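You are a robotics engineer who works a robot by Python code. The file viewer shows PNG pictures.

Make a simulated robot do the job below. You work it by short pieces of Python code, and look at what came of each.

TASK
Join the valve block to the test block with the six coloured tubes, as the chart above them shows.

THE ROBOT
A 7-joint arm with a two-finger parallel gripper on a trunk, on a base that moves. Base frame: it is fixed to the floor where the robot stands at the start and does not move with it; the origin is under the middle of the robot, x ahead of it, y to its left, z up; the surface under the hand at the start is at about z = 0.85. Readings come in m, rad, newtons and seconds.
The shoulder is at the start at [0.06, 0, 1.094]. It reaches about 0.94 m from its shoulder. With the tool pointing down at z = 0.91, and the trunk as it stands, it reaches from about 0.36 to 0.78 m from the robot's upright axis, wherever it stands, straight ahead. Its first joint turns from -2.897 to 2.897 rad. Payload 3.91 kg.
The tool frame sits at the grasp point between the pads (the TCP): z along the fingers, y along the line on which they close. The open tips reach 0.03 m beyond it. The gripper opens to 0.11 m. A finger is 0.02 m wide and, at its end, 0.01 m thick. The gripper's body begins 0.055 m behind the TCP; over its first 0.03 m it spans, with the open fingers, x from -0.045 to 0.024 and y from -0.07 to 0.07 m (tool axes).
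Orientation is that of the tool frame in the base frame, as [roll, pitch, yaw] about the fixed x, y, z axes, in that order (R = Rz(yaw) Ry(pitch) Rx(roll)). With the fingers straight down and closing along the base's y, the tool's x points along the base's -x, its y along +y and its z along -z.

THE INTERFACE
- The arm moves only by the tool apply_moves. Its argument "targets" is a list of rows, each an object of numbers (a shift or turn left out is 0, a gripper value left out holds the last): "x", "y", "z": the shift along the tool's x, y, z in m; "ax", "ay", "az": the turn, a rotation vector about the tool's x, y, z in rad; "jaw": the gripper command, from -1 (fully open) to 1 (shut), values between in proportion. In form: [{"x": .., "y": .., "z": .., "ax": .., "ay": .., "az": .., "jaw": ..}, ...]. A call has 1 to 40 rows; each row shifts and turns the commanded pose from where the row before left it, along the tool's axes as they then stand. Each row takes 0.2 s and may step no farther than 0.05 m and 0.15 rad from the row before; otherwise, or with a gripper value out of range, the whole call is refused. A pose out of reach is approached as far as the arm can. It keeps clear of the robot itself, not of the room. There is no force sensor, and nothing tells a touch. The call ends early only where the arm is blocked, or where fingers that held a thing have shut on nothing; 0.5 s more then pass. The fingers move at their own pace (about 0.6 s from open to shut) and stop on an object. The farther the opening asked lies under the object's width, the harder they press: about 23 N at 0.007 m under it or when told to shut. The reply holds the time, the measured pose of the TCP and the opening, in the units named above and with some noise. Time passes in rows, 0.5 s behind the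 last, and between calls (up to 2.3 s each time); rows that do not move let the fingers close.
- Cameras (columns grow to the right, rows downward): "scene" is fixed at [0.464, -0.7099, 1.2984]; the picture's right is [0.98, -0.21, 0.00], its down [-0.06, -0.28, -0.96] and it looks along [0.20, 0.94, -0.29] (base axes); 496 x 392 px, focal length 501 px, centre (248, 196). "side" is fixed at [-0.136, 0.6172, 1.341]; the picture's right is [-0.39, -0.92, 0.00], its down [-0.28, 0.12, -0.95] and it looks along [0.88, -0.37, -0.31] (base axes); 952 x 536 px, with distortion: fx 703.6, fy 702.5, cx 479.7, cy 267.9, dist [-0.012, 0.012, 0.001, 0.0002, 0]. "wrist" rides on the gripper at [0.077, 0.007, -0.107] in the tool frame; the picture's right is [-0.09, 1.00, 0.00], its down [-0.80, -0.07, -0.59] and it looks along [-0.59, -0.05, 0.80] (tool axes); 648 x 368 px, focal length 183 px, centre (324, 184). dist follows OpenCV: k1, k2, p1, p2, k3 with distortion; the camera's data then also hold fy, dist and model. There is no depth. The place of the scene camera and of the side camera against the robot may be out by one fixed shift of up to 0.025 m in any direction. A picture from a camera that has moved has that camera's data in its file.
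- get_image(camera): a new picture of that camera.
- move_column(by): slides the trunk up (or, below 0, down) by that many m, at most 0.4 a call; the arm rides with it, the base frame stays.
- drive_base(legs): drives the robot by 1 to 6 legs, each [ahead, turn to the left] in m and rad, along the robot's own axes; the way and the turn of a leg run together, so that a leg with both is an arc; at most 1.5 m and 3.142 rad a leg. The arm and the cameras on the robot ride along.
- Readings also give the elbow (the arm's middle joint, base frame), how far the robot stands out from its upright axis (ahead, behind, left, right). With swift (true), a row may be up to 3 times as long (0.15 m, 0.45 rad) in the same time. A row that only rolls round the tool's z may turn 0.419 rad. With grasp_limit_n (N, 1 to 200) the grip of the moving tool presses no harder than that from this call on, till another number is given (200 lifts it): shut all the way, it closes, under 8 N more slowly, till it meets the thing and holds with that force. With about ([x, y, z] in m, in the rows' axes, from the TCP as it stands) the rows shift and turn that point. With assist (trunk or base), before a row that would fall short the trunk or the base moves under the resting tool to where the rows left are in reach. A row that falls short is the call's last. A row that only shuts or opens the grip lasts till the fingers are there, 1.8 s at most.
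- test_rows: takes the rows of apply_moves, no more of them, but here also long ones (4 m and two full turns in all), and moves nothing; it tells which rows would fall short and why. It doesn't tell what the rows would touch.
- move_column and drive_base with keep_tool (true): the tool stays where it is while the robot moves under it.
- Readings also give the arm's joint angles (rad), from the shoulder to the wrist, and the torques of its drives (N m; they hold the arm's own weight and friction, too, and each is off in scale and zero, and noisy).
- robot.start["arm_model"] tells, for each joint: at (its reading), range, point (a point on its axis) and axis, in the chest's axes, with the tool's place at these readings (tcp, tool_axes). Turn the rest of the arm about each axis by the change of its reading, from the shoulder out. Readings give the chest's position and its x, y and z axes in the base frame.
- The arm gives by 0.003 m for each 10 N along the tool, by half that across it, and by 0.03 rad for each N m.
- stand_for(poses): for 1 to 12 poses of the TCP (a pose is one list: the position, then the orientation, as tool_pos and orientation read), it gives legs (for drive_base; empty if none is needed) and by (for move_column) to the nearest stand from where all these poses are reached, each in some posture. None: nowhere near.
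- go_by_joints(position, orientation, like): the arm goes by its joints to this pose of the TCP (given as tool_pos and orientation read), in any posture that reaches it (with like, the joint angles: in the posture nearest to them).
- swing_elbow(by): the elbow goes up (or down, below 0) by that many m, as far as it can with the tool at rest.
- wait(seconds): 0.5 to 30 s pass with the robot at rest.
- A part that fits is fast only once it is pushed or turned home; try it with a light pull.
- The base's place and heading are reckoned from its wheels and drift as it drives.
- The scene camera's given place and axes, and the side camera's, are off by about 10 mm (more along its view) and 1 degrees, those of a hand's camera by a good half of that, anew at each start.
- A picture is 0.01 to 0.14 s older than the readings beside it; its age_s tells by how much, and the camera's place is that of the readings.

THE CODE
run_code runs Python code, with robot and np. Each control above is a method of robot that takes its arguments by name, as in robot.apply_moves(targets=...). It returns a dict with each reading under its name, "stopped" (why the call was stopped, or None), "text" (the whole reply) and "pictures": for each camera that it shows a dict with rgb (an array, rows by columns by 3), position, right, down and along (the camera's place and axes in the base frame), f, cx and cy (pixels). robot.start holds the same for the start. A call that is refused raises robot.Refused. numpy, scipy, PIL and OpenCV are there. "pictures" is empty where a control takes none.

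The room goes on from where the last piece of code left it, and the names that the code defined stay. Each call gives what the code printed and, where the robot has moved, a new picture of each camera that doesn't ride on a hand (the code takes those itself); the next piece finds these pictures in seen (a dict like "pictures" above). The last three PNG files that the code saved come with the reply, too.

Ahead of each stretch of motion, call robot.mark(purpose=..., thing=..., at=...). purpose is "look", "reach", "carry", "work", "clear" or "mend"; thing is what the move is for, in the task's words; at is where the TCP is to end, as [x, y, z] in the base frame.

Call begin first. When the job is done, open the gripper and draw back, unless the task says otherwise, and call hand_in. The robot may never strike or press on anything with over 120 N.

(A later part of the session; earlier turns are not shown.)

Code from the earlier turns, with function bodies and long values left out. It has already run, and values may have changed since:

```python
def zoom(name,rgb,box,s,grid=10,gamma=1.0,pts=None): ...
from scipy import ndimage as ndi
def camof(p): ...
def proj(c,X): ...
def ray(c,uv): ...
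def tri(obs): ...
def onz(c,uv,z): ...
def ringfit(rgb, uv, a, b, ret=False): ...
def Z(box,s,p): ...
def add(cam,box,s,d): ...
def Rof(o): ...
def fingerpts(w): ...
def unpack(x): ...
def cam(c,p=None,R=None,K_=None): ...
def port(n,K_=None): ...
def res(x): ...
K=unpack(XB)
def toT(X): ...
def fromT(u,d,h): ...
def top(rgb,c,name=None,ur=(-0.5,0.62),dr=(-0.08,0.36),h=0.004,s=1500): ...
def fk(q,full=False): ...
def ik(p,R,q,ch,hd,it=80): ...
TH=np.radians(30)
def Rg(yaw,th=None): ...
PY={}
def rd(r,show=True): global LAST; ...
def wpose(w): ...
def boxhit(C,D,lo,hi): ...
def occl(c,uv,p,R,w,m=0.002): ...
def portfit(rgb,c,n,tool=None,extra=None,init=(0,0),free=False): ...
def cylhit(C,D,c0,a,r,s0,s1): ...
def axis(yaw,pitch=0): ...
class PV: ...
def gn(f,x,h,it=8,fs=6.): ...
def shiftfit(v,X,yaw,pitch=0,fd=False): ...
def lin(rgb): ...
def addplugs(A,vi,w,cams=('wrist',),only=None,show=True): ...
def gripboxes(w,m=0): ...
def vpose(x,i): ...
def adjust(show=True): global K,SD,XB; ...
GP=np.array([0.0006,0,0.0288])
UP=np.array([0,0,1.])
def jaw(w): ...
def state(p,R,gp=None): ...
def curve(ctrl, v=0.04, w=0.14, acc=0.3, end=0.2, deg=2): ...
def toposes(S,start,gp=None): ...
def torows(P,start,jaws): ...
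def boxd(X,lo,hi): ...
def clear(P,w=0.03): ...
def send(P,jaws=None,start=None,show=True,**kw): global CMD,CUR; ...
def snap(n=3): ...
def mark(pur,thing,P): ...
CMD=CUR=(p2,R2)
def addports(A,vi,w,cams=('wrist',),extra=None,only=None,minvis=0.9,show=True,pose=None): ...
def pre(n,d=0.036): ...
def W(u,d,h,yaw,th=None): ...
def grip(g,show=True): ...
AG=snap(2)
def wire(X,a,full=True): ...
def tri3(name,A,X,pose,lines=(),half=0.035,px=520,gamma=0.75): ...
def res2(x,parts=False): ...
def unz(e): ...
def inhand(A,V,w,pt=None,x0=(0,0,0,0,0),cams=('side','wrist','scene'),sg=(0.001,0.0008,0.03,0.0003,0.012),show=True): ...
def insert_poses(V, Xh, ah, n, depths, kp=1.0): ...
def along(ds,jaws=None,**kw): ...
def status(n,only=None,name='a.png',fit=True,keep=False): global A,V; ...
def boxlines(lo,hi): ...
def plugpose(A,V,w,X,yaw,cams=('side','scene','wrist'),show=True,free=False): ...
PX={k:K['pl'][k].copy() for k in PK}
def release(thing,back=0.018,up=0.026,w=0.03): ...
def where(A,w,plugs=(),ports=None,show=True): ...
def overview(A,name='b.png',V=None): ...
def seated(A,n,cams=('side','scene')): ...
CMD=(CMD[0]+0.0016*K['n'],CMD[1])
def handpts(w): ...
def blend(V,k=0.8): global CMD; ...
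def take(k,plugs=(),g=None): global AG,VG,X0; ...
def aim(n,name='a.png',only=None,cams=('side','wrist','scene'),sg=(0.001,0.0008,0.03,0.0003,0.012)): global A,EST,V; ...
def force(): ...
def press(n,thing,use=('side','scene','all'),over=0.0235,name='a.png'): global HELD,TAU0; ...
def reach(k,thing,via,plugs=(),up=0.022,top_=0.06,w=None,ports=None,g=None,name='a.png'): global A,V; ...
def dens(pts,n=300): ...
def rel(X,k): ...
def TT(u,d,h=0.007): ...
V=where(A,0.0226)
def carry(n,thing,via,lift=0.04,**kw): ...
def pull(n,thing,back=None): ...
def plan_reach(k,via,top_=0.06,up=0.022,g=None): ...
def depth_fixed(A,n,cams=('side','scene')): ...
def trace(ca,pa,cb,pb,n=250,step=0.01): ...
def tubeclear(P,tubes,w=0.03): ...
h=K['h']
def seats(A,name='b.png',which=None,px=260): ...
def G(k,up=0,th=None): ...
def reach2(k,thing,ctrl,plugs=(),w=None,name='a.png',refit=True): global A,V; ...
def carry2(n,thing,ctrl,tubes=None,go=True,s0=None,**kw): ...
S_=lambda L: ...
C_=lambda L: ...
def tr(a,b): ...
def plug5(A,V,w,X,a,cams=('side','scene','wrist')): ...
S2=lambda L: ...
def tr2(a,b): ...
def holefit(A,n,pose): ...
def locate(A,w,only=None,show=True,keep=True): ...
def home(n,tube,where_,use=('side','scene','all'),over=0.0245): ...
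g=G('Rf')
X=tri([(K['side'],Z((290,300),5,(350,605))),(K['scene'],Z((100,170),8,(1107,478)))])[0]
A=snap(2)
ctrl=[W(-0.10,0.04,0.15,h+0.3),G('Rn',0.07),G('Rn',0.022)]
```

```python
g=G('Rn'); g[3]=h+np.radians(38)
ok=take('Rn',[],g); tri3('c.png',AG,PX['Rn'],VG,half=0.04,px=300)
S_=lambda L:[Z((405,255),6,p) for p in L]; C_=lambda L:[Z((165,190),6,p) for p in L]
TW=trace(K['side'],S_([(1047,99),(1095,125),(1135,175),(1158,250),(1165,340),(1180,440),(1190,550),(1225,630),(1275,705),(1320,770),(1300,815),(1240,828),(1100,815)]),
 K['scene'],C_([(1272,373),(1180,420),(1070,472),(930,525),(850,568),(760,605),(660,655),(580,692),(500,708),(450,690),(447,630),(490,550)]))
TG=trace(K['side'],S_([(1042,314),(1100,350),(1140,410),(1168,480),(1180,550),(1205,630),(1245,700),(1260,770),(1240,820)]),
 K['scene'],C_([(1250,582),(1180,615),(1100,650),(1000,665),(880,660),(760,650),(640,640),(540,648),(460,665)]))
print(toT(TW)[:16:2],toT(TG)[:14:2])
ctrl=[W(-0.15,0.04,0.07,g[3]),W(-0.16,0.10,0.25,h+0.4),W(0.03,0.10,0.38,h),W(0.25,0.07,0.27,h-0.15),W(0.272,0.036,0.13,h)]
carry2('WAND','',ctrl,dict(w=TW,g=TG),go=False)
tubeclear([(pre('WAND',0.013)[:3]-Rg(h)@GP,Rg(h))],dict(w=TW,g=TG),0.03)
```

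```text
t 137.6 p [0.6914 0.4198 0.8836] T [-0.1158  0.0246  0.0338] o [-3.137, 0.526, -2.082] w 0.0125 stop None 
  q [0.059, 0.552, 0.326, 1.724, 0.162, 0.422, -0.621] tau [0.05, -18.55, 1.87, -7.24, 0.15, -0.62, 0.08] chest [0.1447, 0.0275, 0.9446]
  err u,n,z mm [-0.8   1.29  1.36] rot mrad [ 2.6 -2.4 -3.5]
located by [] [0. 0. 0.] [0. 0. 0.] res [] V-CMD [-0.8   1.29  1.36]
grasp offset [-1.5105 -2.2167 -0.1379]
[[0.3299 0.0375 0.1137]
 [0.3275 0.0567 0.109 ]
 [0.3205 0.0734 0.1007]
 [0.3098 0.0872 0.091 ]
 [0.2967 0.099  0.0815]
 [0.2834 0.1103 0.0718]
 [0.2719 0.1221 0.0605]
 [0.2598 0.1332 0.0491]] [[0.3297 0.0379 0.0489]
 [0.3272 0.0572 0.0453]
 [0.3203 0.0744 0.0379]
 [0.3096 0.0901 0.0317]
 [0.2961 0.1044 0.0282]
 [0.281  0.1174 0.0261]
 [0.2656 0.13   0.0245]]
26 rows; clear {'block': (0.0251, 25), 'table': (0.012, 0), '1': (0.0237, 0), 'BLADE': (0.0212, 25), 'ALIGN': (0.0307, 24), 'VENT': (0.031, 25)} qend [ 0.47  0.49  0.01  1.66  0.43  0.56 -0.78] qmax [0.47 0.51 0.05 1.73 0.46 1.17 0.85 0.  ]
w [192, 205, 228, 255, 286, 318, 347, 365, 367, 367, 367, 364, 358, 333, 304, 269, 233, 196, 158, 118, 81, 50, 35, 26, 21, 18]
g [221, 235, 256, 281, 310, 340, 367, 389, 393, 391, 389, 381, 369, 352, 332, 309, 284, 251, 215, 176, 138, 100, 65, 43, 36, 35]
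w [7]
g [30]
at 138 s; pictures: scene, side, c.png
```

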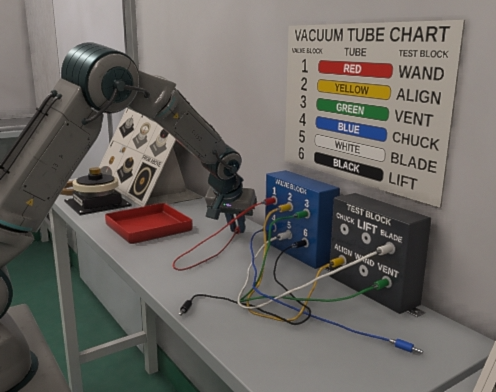

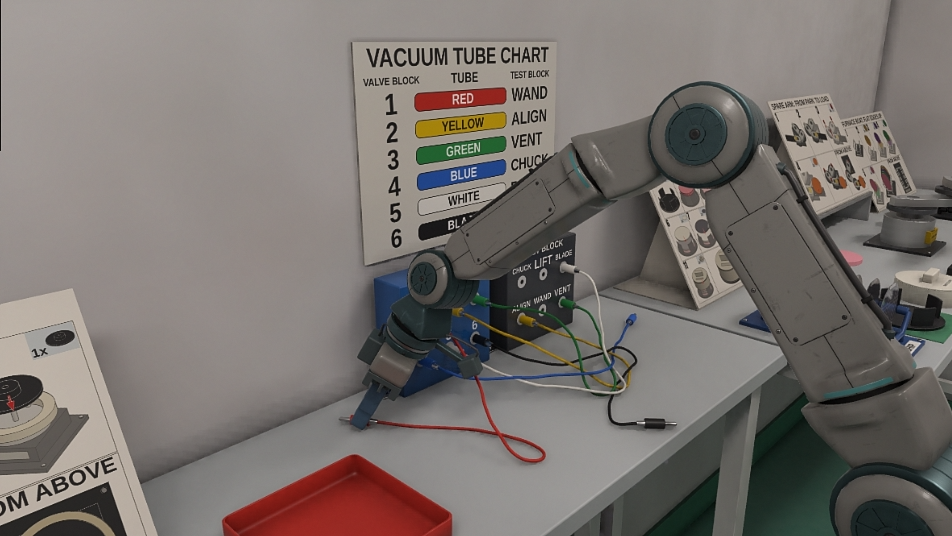

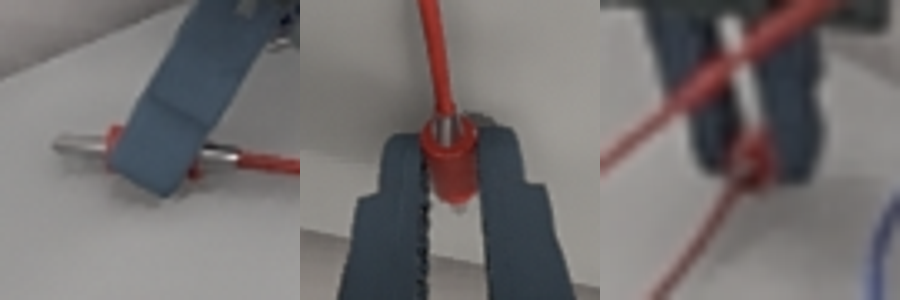

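```python
def handfit(A,pose,w,pt=None,x0=(0,0,0),cams=('side','wrist','scene')):
    # hand shift and plug-in-hand together
    p,R=pose; f=R@np.array([-np.cos(TH),0,np.sin(TH)]); up=R@np.array([-np.sin(TH),0,-np.cos(TH)]); Xo=p+R@GP
    def g(x):
        a=f+x[2]*up; return Xo+x[0]*f+x[1]*up,a/np.linalg.norm(a)
    vs={c:PV(lin(A[c]['rgb']),cam(c,p,R),*g(x0),(p,R,w+0.001),pt,ss=4) for c in cams}
    for v in vs.values():
        v.w=ndi.binary_dilation(v.w,iterations=2); v.wt=np.ones((v.w.sum(),1)); v.I=v.I*(60/np.percentile(v.I[v.w].max(-1),95))
    def F(x):
        Xh,a=g(x); out=[]
        for c,v in vs.items():
            if c=='wrist': out.append(0.5*v.res(Xh,a))
            else: v.tf=occl(v.c,v.UV,p+x[3:],R,w+0.001,m=-0.0003); out.append(v.res(Xh+x[3:],a))
        return np.concatenate(out+[np.repeat((x-np.r_[x0,0,0,0])/np.array([.0012,.001,.02,.0007,.0007,.0007])*2,12)])
    x,rms,sg=gn(F,np.r_[x0,0,0,0],np.array([2e-4,2e-4,0.012,2e-4,2e-4,2e-4]),8)
    print('handfit plug',(x[:3]*[1e3,1e3,57.3]).round(2),'hand shift',unz(x[3:]),round(rms,1))
    Xh,a=g(x); return x,(p+x[3:],R),Xh+x[3:],a
x,_,_,_=handfit(AG,VG,0.0125,x0=(-0.0007,-0.0013,0),cams=('side','wrist'))
X0=(float(x[0]),float(x[1]),0.,0,0)
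if x[0]>-0.0018:
    carry2('WAND','red tube, second plug to test block port WAND',ctrl); aim('WAND')
    x,Vh,Xh,a=handfit(A,V,0.0125,'WAND',X0[:3]); print('tip-port',unz(Xh+0.029*a-port('WAND')))
```

```text
handfit plug [-0.49 -0.76 -0.43] hand shift [ 0.6  -0.74 -0.87] 3.3
26 rows; clear {'block': (0.0258, 0), 'table': (0.012, 0), '1': (0.0237, 0), 'BLADE': (0.0209, 25), 'ALIGN': (0.0307, 24), 'VENT': (0.031, 25)} qend [ 0.47  0.49  0.01  1.67  0.43  0.56 -0.79] qmax [0.47 0.51 0.05 1.73 0.46 1.17 0.85 0.  ]
t 143.3 p [0.8186 0.0496 0.9242] T [0.2749 0.0487 0.0744] o [-3.14, 0.523, -2.744] w 0.0125 stop None 
  q [0.463, 0.487, 0.002, 1.663, 0.438, 0.56, -0.794] tau [0.3, -18.56, 0.36, -8.57, 0.26, -0.56, 0.0] chest [0.1446, 0.0273, 0.9446]
  err u,n,z mm [-0.06  0.72 -0.66] rot mrad [-1.   0.6 -4.5]
located by [('3p', 0.6), ('6p', 0.6), ('ALIGNp', 0.6), ('WAND*', 0.15), ('VENTp', 0.6)] [ 0.75 -0.71 -0.36] [ 0.3  0.2 -0.2] res [ 0.1  0.2 -0.1  0.6 -0.1  0.4  0.2 -0.5 -4.7 -0.2]
V-CMD [ 0.69  0.01 -1.02]
in hand fwd,up,pitch,lat,yaw [-0.13 -1.03  0.45  0.01 -0.09] [0.33 0.24 0.64 0.25 0.54] 4.5
    ('side',) tip-port [ 0.57 -6.64 -1.39] pitch 0.4
in hand fwd,up,pitch,lat,yaw [ 0.43 -0.85  1.36 -0.02  0.48] [0.17 0.1  0.12 0.03 0.12] 2.6
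    ('wrist',) tip-port [ 0.31 -6.09 -0.75] pitch 1.3
in hand fwd,up,pitch,lat,yaw [-0.2  -0.19  1.91  0.12  0.22] [0.23 0.14 0.35 0.14 0.3 ] 2.3
    ('scene',) tip-port [ 0.31 -6.72  0.19] pitch 1.9
in hand fwd,up,pitch,lat,yaw [ 0.22 -0.75  1.33 -0.    0.46] [0.1  0.06 0.12 0.03 0.13] 3.1
    ('side', 'wrist', 'scene') tip-port [ 0.31 -6.3  -0.66] pitch 1.3
handfit plug [-0.4  -0.44  1.13] hand shift [-0.48  0.19 -0.06] 3.7
tip-port [ 0.06 -6.73 -0.52]
at 143 s; pictures: scene, side, a.png
```

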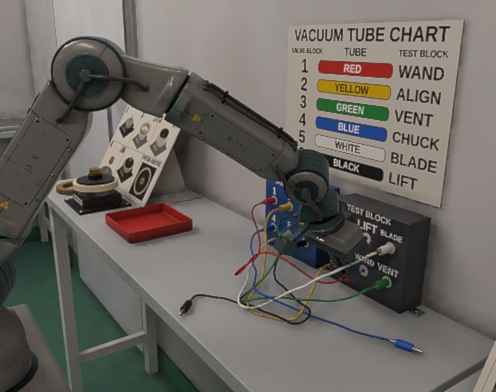

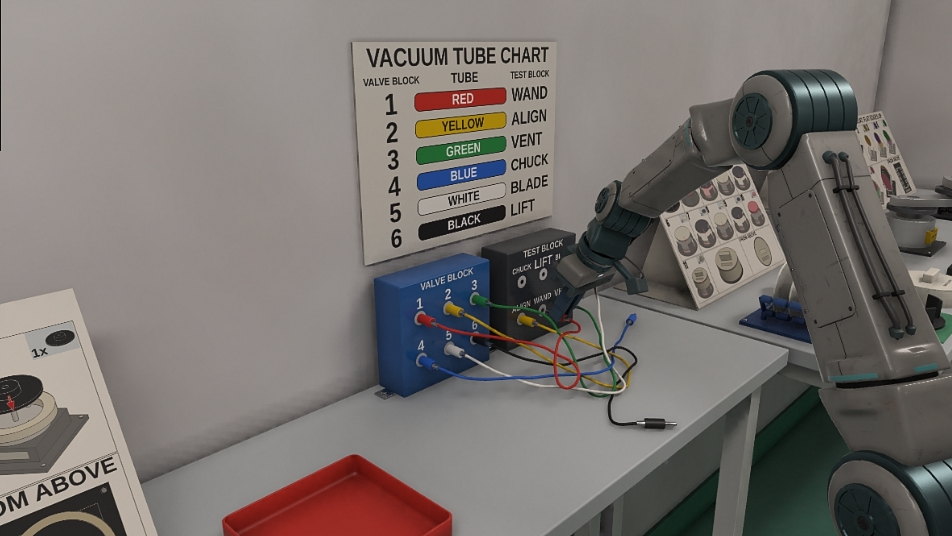

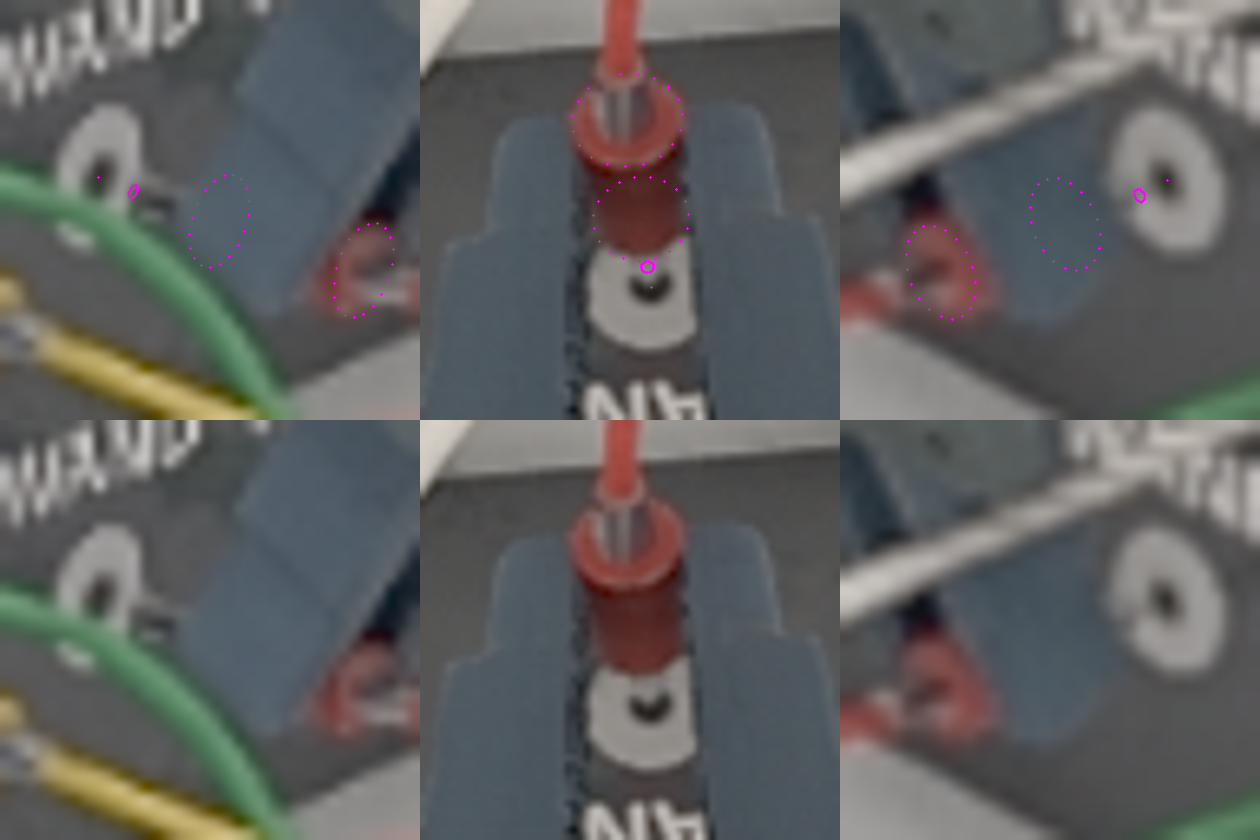

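```python
home('WAND','red','test block port WAND',over=0.025); depth_fixed(A,'WAND')
zoom('a.png',A['scene']['rgb'],(165,190,450,370),6,20,gamma=0.8)
zoom('b.png',A['side']['rgb'],(405,255,695,440),6,20,gamma=0.8)
for n in ['1','4']: seated(A,n)
```

```text
t 145.1 p [0.8407 0.0587 0.925 ] T [0.2749 0.0248 0.0752] o [3.137, 0.481, -2.758] w 0.0124 stop None 
  q [0.401, 0.553, -0.047, 1.536, 0.38, 0.648, -0.695] tau [-3.47, -21.14, 3.15, -15.58, 1.59, -4.47, 0.15] chest [0.1437, 0.0271, 0.9428]
  err u,n,z mm [ 0.01 -7.48 -0.35] rot mrad [-3.  21.1  5.3]
force 22.2
located by [('3p', 0.6), ('6p', 0.6), ('ALIGNp', 0.6), ('VENTp', 0.6)] [-0.25 -0.88  0.43] [ 0.2 -0.   0.2] res [ 0.7  0.  -0.2  0.5 -0.1 -0.5 -0.3 -0. ]
tip by hand [-0.26 16.08 -0.8 ]
in hand fwd,up,pitch,lat,yaw [ 0.32 -0.1   3.   -0.12 -0.21] [0.08 0.08 0.29 0.05 0.21] 2.5
tip by fit [ 0.11 16.46  0.64]
t 145.9 p [0.8396 0.0594 0.9262] T [0.2739 0.0255 0.0764] o [-3.141, 0.503, -2.757] w 0.0124 stop None 
  q [0.414, 0.538, -0.033, 1.567, 0.396, 0.611, -0.714] tau [-0.19, -20.65, 0.34, -7.64, 0.19, 0.19, 0.02] chest [0.1451, 0.0279, 0.9436]
  err u,n,z mm [-1.06  3.74  0.85] rot mrad [ 1.8 -0.9  4.3]
force -3.3
located by [('3p', 0.6), ('6p', 0.6), ('ALIGNp', 0.6), ('VENTp', 0.6)] [ 0.47 -0.47 -1.42] [ 0.4  0.2 -0.4] res [ 0.1  0.5 -0.5  0.7 -0.  -1.1 -0.2 -3.2]
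tip by hand [-0.4  16.32 -0.53]
HOLDS WAND
depth by fixed cameras [15.91 16.61]
seat 1 red [('side', [-0.3, -0.4]), ('scene', [-1.5, -0.5])]
seat 4 blue [('side', [-1.1, -0.6]), ('scene', [-0.6, -0.6])]
at 146 s; pictures: scene, side, a.png, b.png
```

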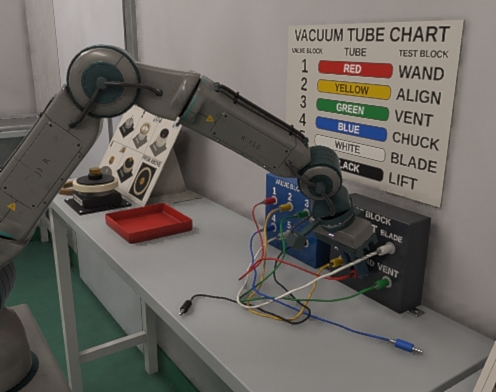

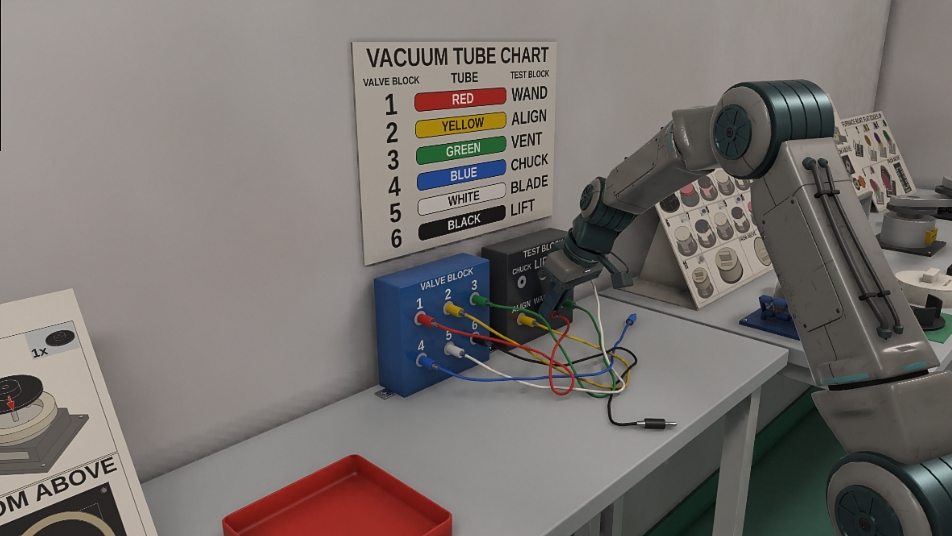

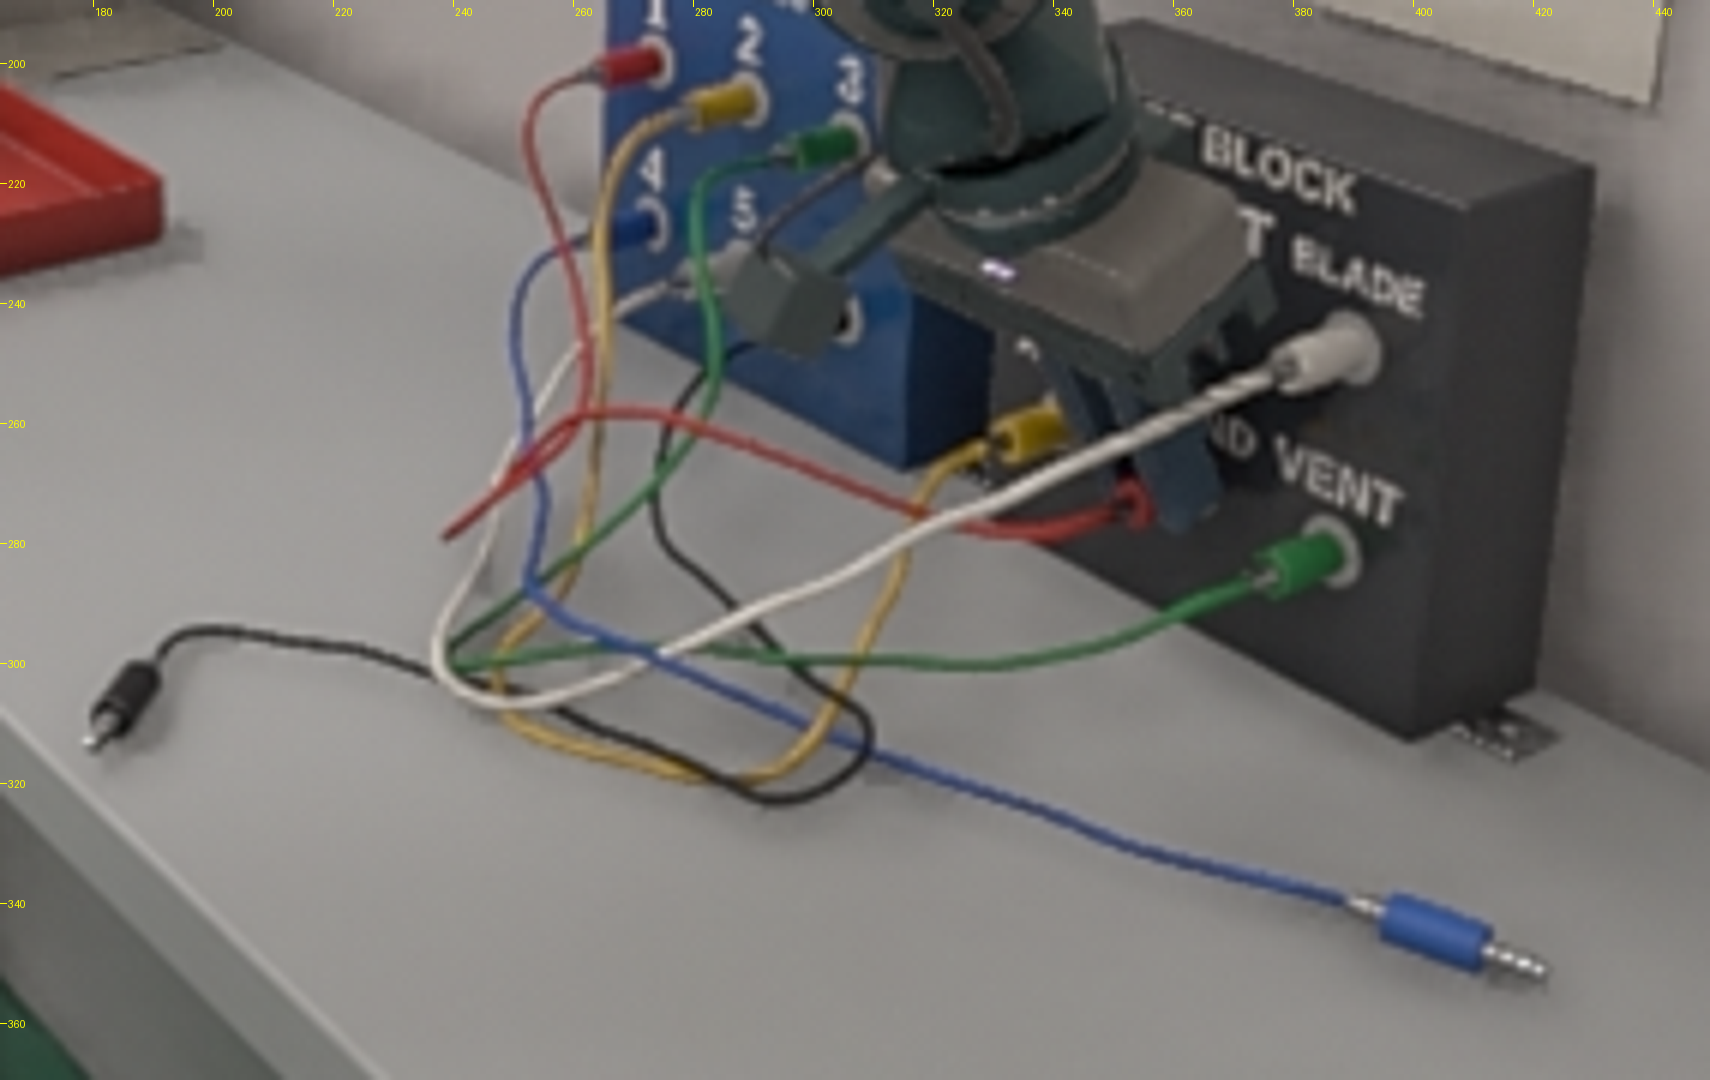

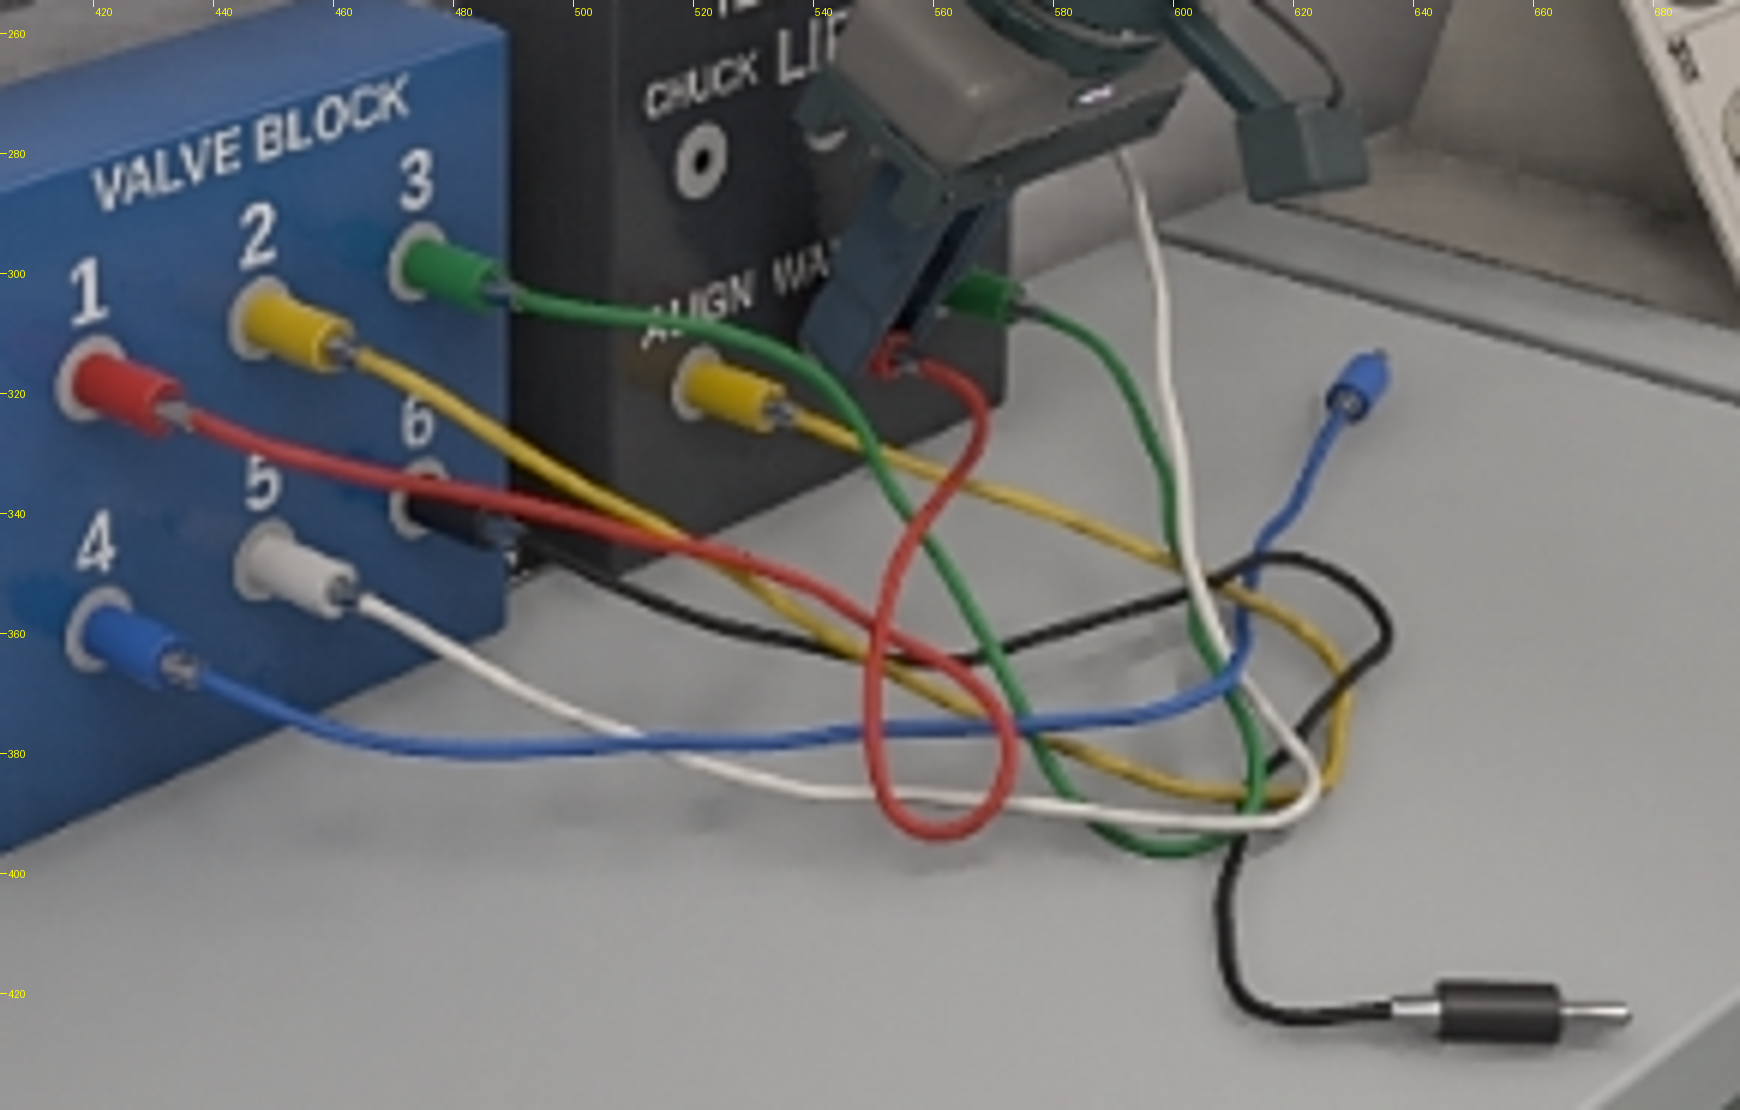

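```python
def tr(a,b): return tri([(K['side'],S_([a])[0]),(K['scene'],C_([b])[0])])[0]
PX['Br'],PY['Br']=plugpose(A,V,0.0127,tr((1358,386),(1436,933)),h-np.radians(78),('side','scene'))
PX['Kn'],PY['Kn']=plugpose(A,V,0.0127,tr((1498,1011),(127,695)),h-np.radians(140),('side','scene'))
print({k:np.degrees(PY[k]-h).round(1) for k in ['Br','Kn']})
for yw in (-70,-64,-58):
    g=G('Br'); g[3]=h+np.radians(yw); P=[(s[:3]-Rg(s[3])@GP,Rg(s[3])) for s in [g+[0,0,u,0,0] for u in (0.06,0.04,0.02,0)]]; clear(P); tubeclear(P,dict(w=TW))
```

```text
plug ['side', 'scene'] T [0.4354 0.0775 0.0064] moved [-0.42  0.06  0.  ] yaw -49.0 pitch [] rms 6.6
plug ['side', 'scene'] T [0.1416 0.3015 0.0064] moved [ 0.46 -0.07  0.  ] yaw -117.3 pitch [] rms 9.2
{'Br': np.float64(-71.5), 'Kn': np.float64(-139.7)}
4 rows; clear {'block': (0.0379, 3), 'BLADE': (0.0099, 3), 'table': (0.0017, 3), 'VENT': (0.0233, 3)} qend [ 0.51  0.67 -0.01  1.48 -0.55  0.65  1.08] qmax [0.51 0.67 0.13 1.48 0.55 0.75 1.08 0.  ]
w [29, 20, 11, -2]
4 rows; clear {'BLADE': (0.0178, 2), 'table': (0.0017, 3), 'VENT': (0.0235, 3)} qend [ 0.53  0.65 -0.01  1.51 -0.5   0.59  0.95] qmax [0.53 0.65 0.12 1.51 0.5  0.69 0.95 0.  ]
w [28, 19, 12, 5]
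4 rows; clear {'BLADE': (0.025, 3), 'table': (0.0017, 3), 'VENT': (0.0276, 3)} qend [ 0.54  0.64 -0.01  1.54 -0.44  0.53  0.79] qmax [0.54 0.64 0.11 1.54 0.44 0.64 0.79 0.  ]
w [28, 20, 14, 9]
at 146 s; pictures: none, as the robot has not moved
```

```python
g=G('Br'); g[3]=h-np.radians(64)
ctrl=[W(0.278,0.05,0.17,h-0.15),W(0.43,0.08,0.15,h-0.85),g+np.r_[0.06*UP,0,0],g+np.r_[0.022*UP,0,0]]
s1=state(*CMD)+np.r_[-0.018*K['n']+0.026*UP,0,0]
P=toposes(np.r_[[s1],curve([s1]+ctrl),[g]],CMD); clear(P); tubeclear(P,dict(w=TW))
release('red tube, plug in WAND')
reach2('Br','blue tube, second plug',ctrl); seated(A,'WAND')
```

```text
15 rows; clear {'block': (0.0244, 0), 'ALIGN': (0.0271, 0), 'VENT': (0.0235, 14), 'BLADE': (0.0174, 1), 'WAND': (0.0164, 0), 'table': (0.0017, 14)} qend [ 0.53  0.65 -0.01  1.51 -0.5   0.59  0.95] qmax [0.55 0.65 0.01 1.61 0.5  0.75 0.95 0.  ]
w [18, 19, 22, 25, 40, 45, 42, 51, 67, 71, 39, 22, 15, 12, 5]
  err u,n,z mm [-1.76 -0.28  1.25] rot mrad [ 2.  -2.9  6.5]
13 rows; clear {'block': (0.026, 0), 'ALIGN': (0.035, 0), 'VENT': (0.0344, 0), 'BLADE': (0.0174, 0), 'WAND': (0.027, 0), 'table': (0.0237, 12)} qend [ 0.53  0.62 -0.01  1.49 -0.47  0.63  0.91] qmax [0.55 0.62 0.01 1.6  0.47 0.75 0.91 0.  ]
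t 150.3 p [ 0.8424 -0.0993  0.9043] T [0.4216 0.0836 0.0545] o [3.136, 0.519, 2.411] w 0.0307 stop None 
  q [0.169, 0.686, -0.559, 1.491, 0.131, 0.593, 0.483] tau [0.67, -20.56, -2.76, -7.95, -0.19, -0.61, -0.01] chest [0.1454, 0.0285, 0.9437]
  err u,n,z mm [-1.39 -0.07  0.06] rot mrad [-2.6  4.6  5.2]
located by ['Br'] [ 0.34 -1.01 -0.11] [-0.2  0.2 -0.1] res [-0.8 -0.1] V-CMD [-1.04 -1.07 -0.05]
off [-1.18 -1.06 -0.11]
plug ['side', 'scene', 'wrist'] T [0.4354 0.077  0.006 ] moved [-0.04  0.45 -0.36] yaw -49.7 pitch [0.1] rms 4.5
plug ['side', 'scene', 'wrist'] T [0.4351 0.0773 0.0064] moved [-0.36  0.2   0.  ] yaw -49.6 pitch [] rms 4.5
seat WAND red [('side', [-0.4, -0.7])]
at 150 s; pictures: scene, side, a.png
```

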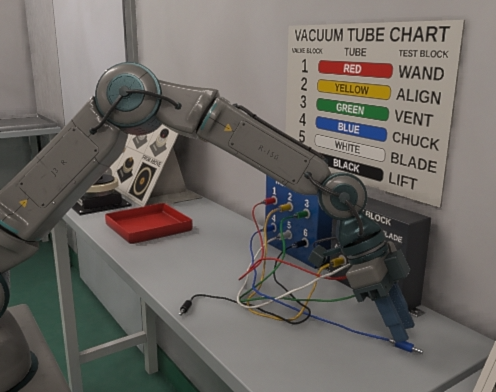

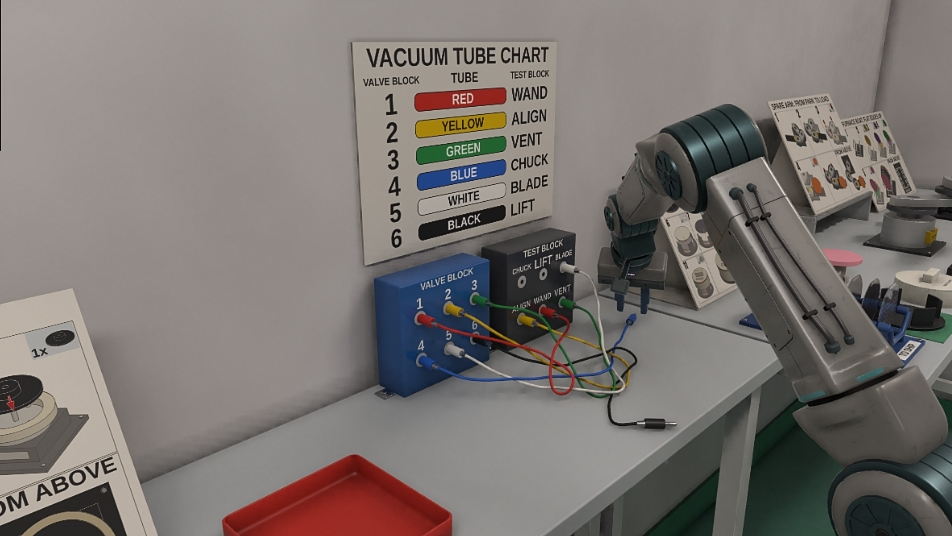

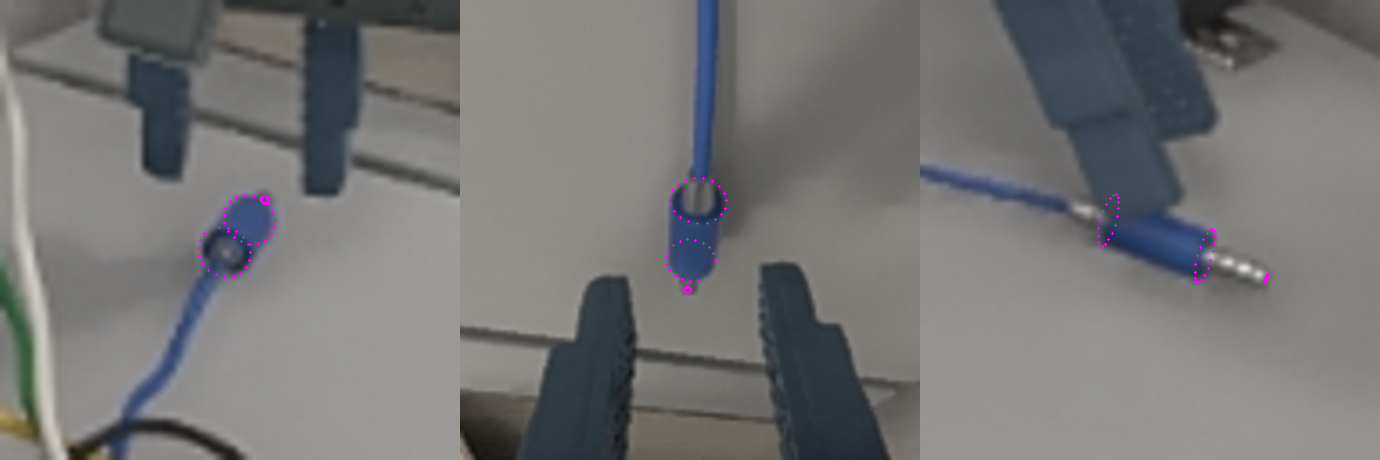

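```python
g=G('Br'); g[3]=h-np.radians(64)
if take('Br',[],g) and LAST['width']<0.0133:
    x,_,_,_=handfit(AG,VG,LAST['width'],x0=(X0[0]*0.4,-0.0007,0),cams=('scene','wrist')); X0=(float(x[0]),float(x[1]),0.,0,0)
    ctrl=[W(0.43,0.082,0.09,g[3]),W(0.35,0.085,0.16,h-0.45),W(0.23,0.06,0.14,h)]
    carry2('CHUCK','blue tube, second plug to test block port CHUCK',ctrl,dict(w=TW),v=0.033); aim('CHUCK')
    x,Vh,Xh,a=handfit(A,V,0.0125,'CHUCK',X0[:3]); print('tip-port',unz(Xh+0.029*a-port('CHUCK'))); EST['hand']=(Xh,a)
```

```text
t 151.7 p [ 0.844  -0.0987  0.8818] T [0.4216 0.0819 0.032 ] o [3.141, 0.529, 2.413] w 0.0128 stop None 
  q [0.164, 0.717, -0.557, 1.513, 0.134, 0.539, 0.494] tau [0.44, -20.56, -3.62, -7.79, -0.24, -0.62, 0.02] chest [0.1454, 0.0285, 0.9437]
  err u,n,z mm [-0.97  1.44 -0.44] rot mrad [ 1.4 -5.4  3.4]
located by [] [0. 0. 0.] [0. 0. 0.] res [] V-CMD [-0.97  1.44 -0.44]
grasp offset [ 0.338  -0.4584 -0.3095]
handfit plug [ 0.63 -0.16 -0.61] hand shift [ 0.71 -0.38 -0.3 ] 7.0
15 rows; clear {'table': (0.0111, 0), 'VENT': (0.0289, 0), 'BLADE': (0.0178, 0), 'block': (0.0273, 14)} qend [ 0.37  0.36  0.01  1.66  0.3   0.65 -0.57] qmax [0.54 0.64 0.09 1.67 0.46 0.7  0.89 0.  ]
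w [7, 12, 19, 42, 52, 46, 39, 38, 43, 45, 50, 63, 75, 81, 83]
t 155.2 p [0.797  0.1009 0.9881] T [0.2192 0.049  0.1383] o [3.142, 0.524, -2.745] w 0.0127 stop None 
  q [0.337, 0.363, -0.037, 1.662, 0.332, 0.651, -0.595] tau [-0.06, -16.29, -0.08, -9.2, 0.11, -0.44, 0.16] chest [0.1453, 0.0285, 0.9437]
  err u,n,z mm [-0.74  1.5  -1.1 ] rot mrad [-1.7 -0.4 -3.7]
located by [('2p', 0.6), ('3p', 0.6), ('5p', 0.6), ('6p', 0.6), ('CHUCK*', 0.15), ('LIFT', 0.15), ('BLADEp', 0.6), ('ALIGNp', 0.6), ('WANDp', 0.6), ('VENTp', 0.6)] [ 0.65 -0.35  0.36] [-0.1 -0.1  0.1] res [ 0.6 -0.3  0.1  0.1 -0.2 -0.1  0.   0.4 -0.3 -0.2  0.   0.1  0.  -0.1  0.   0.3  0.1  0.6 -0.6 -0.2]
V-CMD [-0.08  1.15 -0.74]
in hand fwd,up,pitch,lat,yaw [ 0.56 -0.19 -1.64  0.04  0.38] [0.31 0.19 0.51 0.22 0.48] 6.6
    ('side',) tip-port [-0.48 -5.92 -1.88] pitch -1.6
in hand fwd,up,pitch,lat,yaw [-0.22  0.24 -2.17 -0.08  0.28] [0.24 0.15 0.26 0.04 0.19] 8.1
    ('wrist',) tip-port [-0.3  -6.7  -1.72] pitch -2.1
in hand fwd,up,pitch,lat,yaw [ 1.07 -0.34 -1.01 -0.11 -0.09] [0.22 0.16 0.34 0.12 0.26] 1.8
    ('scene',) tip-port [-0.1  -5.4  -1.71] pitch -1.0
in hand fwd,up,pitch,lat,yaw [ 0.68 -0.25 -1.79 -0.13  0.33] [0.15 0.09 0.21 0.04 0.16] 7.2
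    ('side', 'wrist', 'scene') tip-port [-0.29 -5.79 -2.02] pitch -1.8
handfit plug [ 1.42 -0.58 -1.22] hand shift [ 0.06 -0.53 -0.16] 6.0
tip-port [-0.19 -5.58 -2.22]
at 156 s; pictures: scene, side, a.png
```

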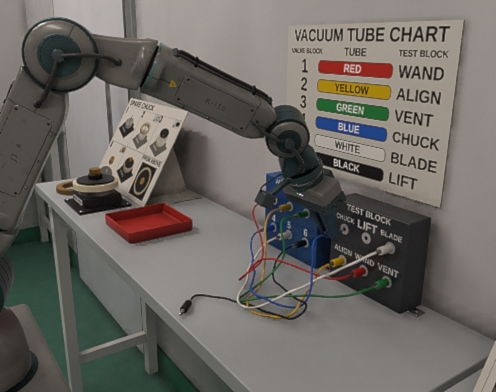

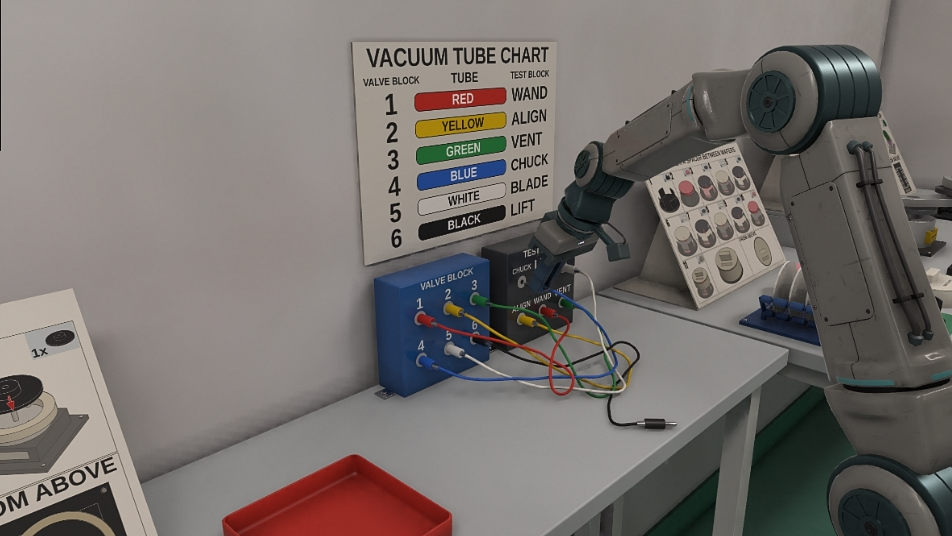

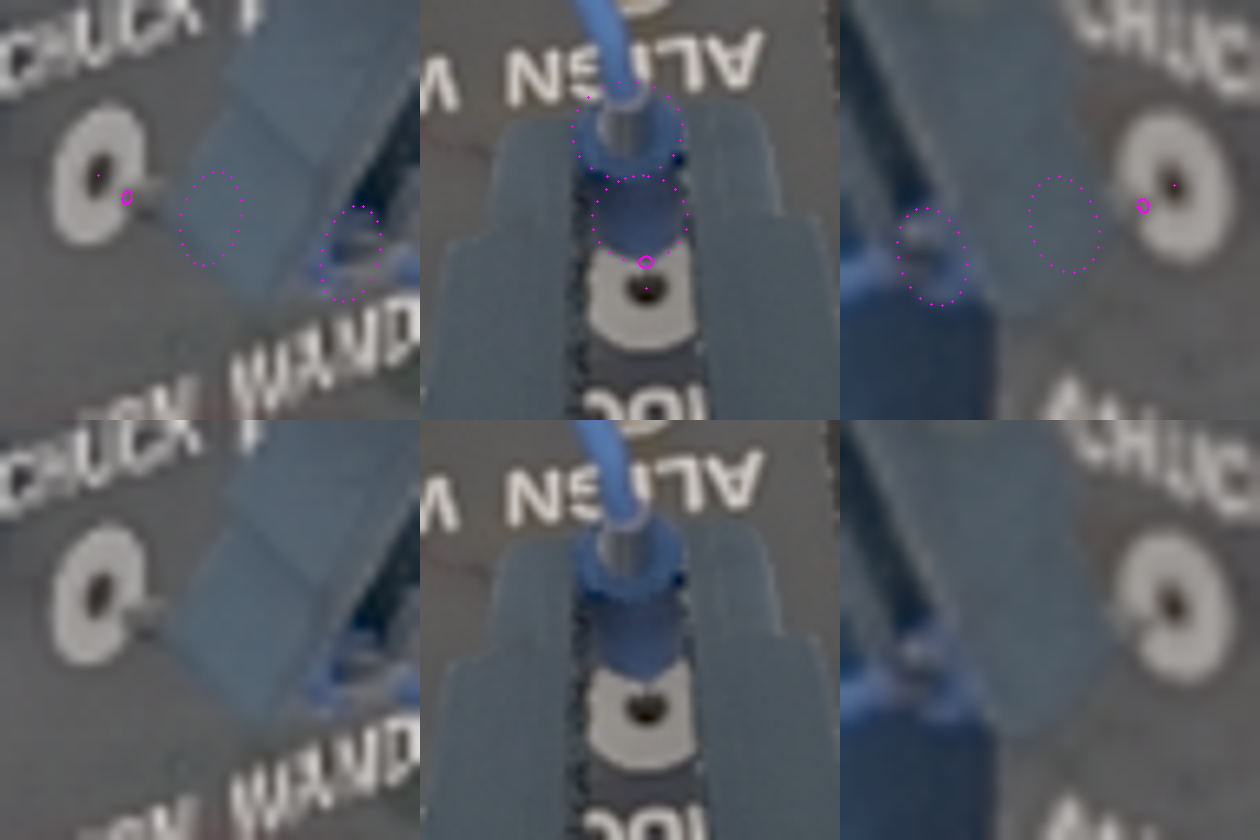

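```python
home('CHUCK','blue','test block port CHUCK',over=0.025)
PX['Kn'],PY['Kn']=plugpose(A,V,0.0127,PX['Kn'],PY['Kn'],('side','scene'))
g=G('Kn')
ctrl=[W(0.22,0.16,0.17,h-0.7),g+np.r_[0.09*UP,0,0],g+np.r_[0.022*UP,0,0]]
s1=state(*CMD)+np.r_[-0.018*K['n']+0.026*UP,0,0]
P=toposes(np.r_[[s1],curve([s1]+ctrl),[g]],CMD); clear(P); tubeclear(P,dict(w=TW)); print(robot.test_rows(targets=torows(P,CMD,None))['text'])
print('camera',toT(P[-1][0]+P[-1][1]@np.array([0.09,0.006,-0.115])))
zoom('a.png',A['scene']['rgb'],(165,190,450,370),5,20,gamma=0.8)
zoom('b.png',A['side']['rgb'],(405,255,695,440),5,20,gamma=0.8)
```

```text
t 157.6 p [0.8162 0.1093 0.9897] T [0.2188 0.0281 0.1399] o [3.137, 0.525, -2.755] w 0.0127 stop None 
  q [0.314, 0.419, -0.044, 1.574, 0.318, 0.675, -0.553] tau [-0.87, -17.4, 0.52, -16.08, 1.0, -5.16, 0.11] chest [0.1431, 0.0268, 0.9439]
  err u,n,z mm [-1.02 -8.75  0.48] rot mrad [-3.9 24.4  2.2]
force 24.2
located by [('2p', 0.6), ('3p', 0.6), ('5p', 0.6), ('6p', 0.6), ('LIFT', 0.15), ('BLADEp', 0.6), ('ALIGNp', 0.6), ('WANDp', 0.6), ('VENTp', 0.6)] [1.06 0.2  0.06] [-0.5 -0.4  0.1] res [ 0.4 -0.7 -0.1 -0.1 -0.6 -0.3 -0.3  0.7 -0.3 -0.1  0.5  0.4  0.  -0.   0.6  1.9 -0.7 -0.3]
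tip by hand [-0.08 15.83 -0.52]
in hand fwd,up,pitch,lat,yaw [ 0.24  0.28 -1.45 -0.16 -0.33] [0.12 0.08 0.27 0.05 0.18] 4.1
tip by fit [ 0.29 15.3   0.04]
t 158.5 p [0.8158 0.1087 0.9886] T [0.2192 0.0287 0.1388] o [-3.139, 0.55, -2.756] w 0.0127 stop None 
  q [0.323, 0.4, -0.035, 1.611, 0.332, 0.634, -0.571] tau [1.65, -18.47, -0.63, -7.77, -0.06, 0.08, 0.04] chest [0.1446, 0.0274, 0.9432]
  err u,n,z mm [-0.62  3.5  -0.62] rot mrad [ 3.8 -0.6  3. ]
force -3.7
located by [('2p', 0.6), ('3p', 0.6), ('5p', 0.6), ('6p', 0.6), ('LIFT', 0.15), ('BLADEp', 0.6), ('ALIGNp', 0.6), ('WANDp', 0.6), ('VENTp', 0.6)] [ 0.2  -0.14  0.31] [-0.4 -0.3  0.5] res [ 0.4 -0.6 -0.2 -0.1  0.2 -1.1 -0.4  0.8 -0.1  0.1  0.2 -0.3 -0.1  0.1  0.4  1.9 -0.4  0. ]
tip by hand [-0.19 15.52 -0.27]
HOLDS CHUCK
plug ['side', 'scene'] T [0.1412 0.3019 0.0064] moved [-0.45 -0.36  0.  ] yaw -116.1 pitch [] rms 9.4
23 rows; clear {'block': (0.0263, 0), 'CHUCK': (0.0159, 0), 'table': (0.0017, 22)} qend [ 0.05  0.29 -0.    2.12 -0.4   1.14  2.6 ] qmax [0.36 0.33 0.01 2.12 0.6  1.29 2.6  0.  ]
w [86, 85, 82, 81, 85, 92, 101, 110, 118, 122, 123, 124, 119, 113, 108, 103, 98, 92, 85, 78, 73, 70, 59]
every row is in reach
camera [0.0469 0.1859 0.087 ]
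at 159 s; pictures: scene, side, a.png, b.png
```

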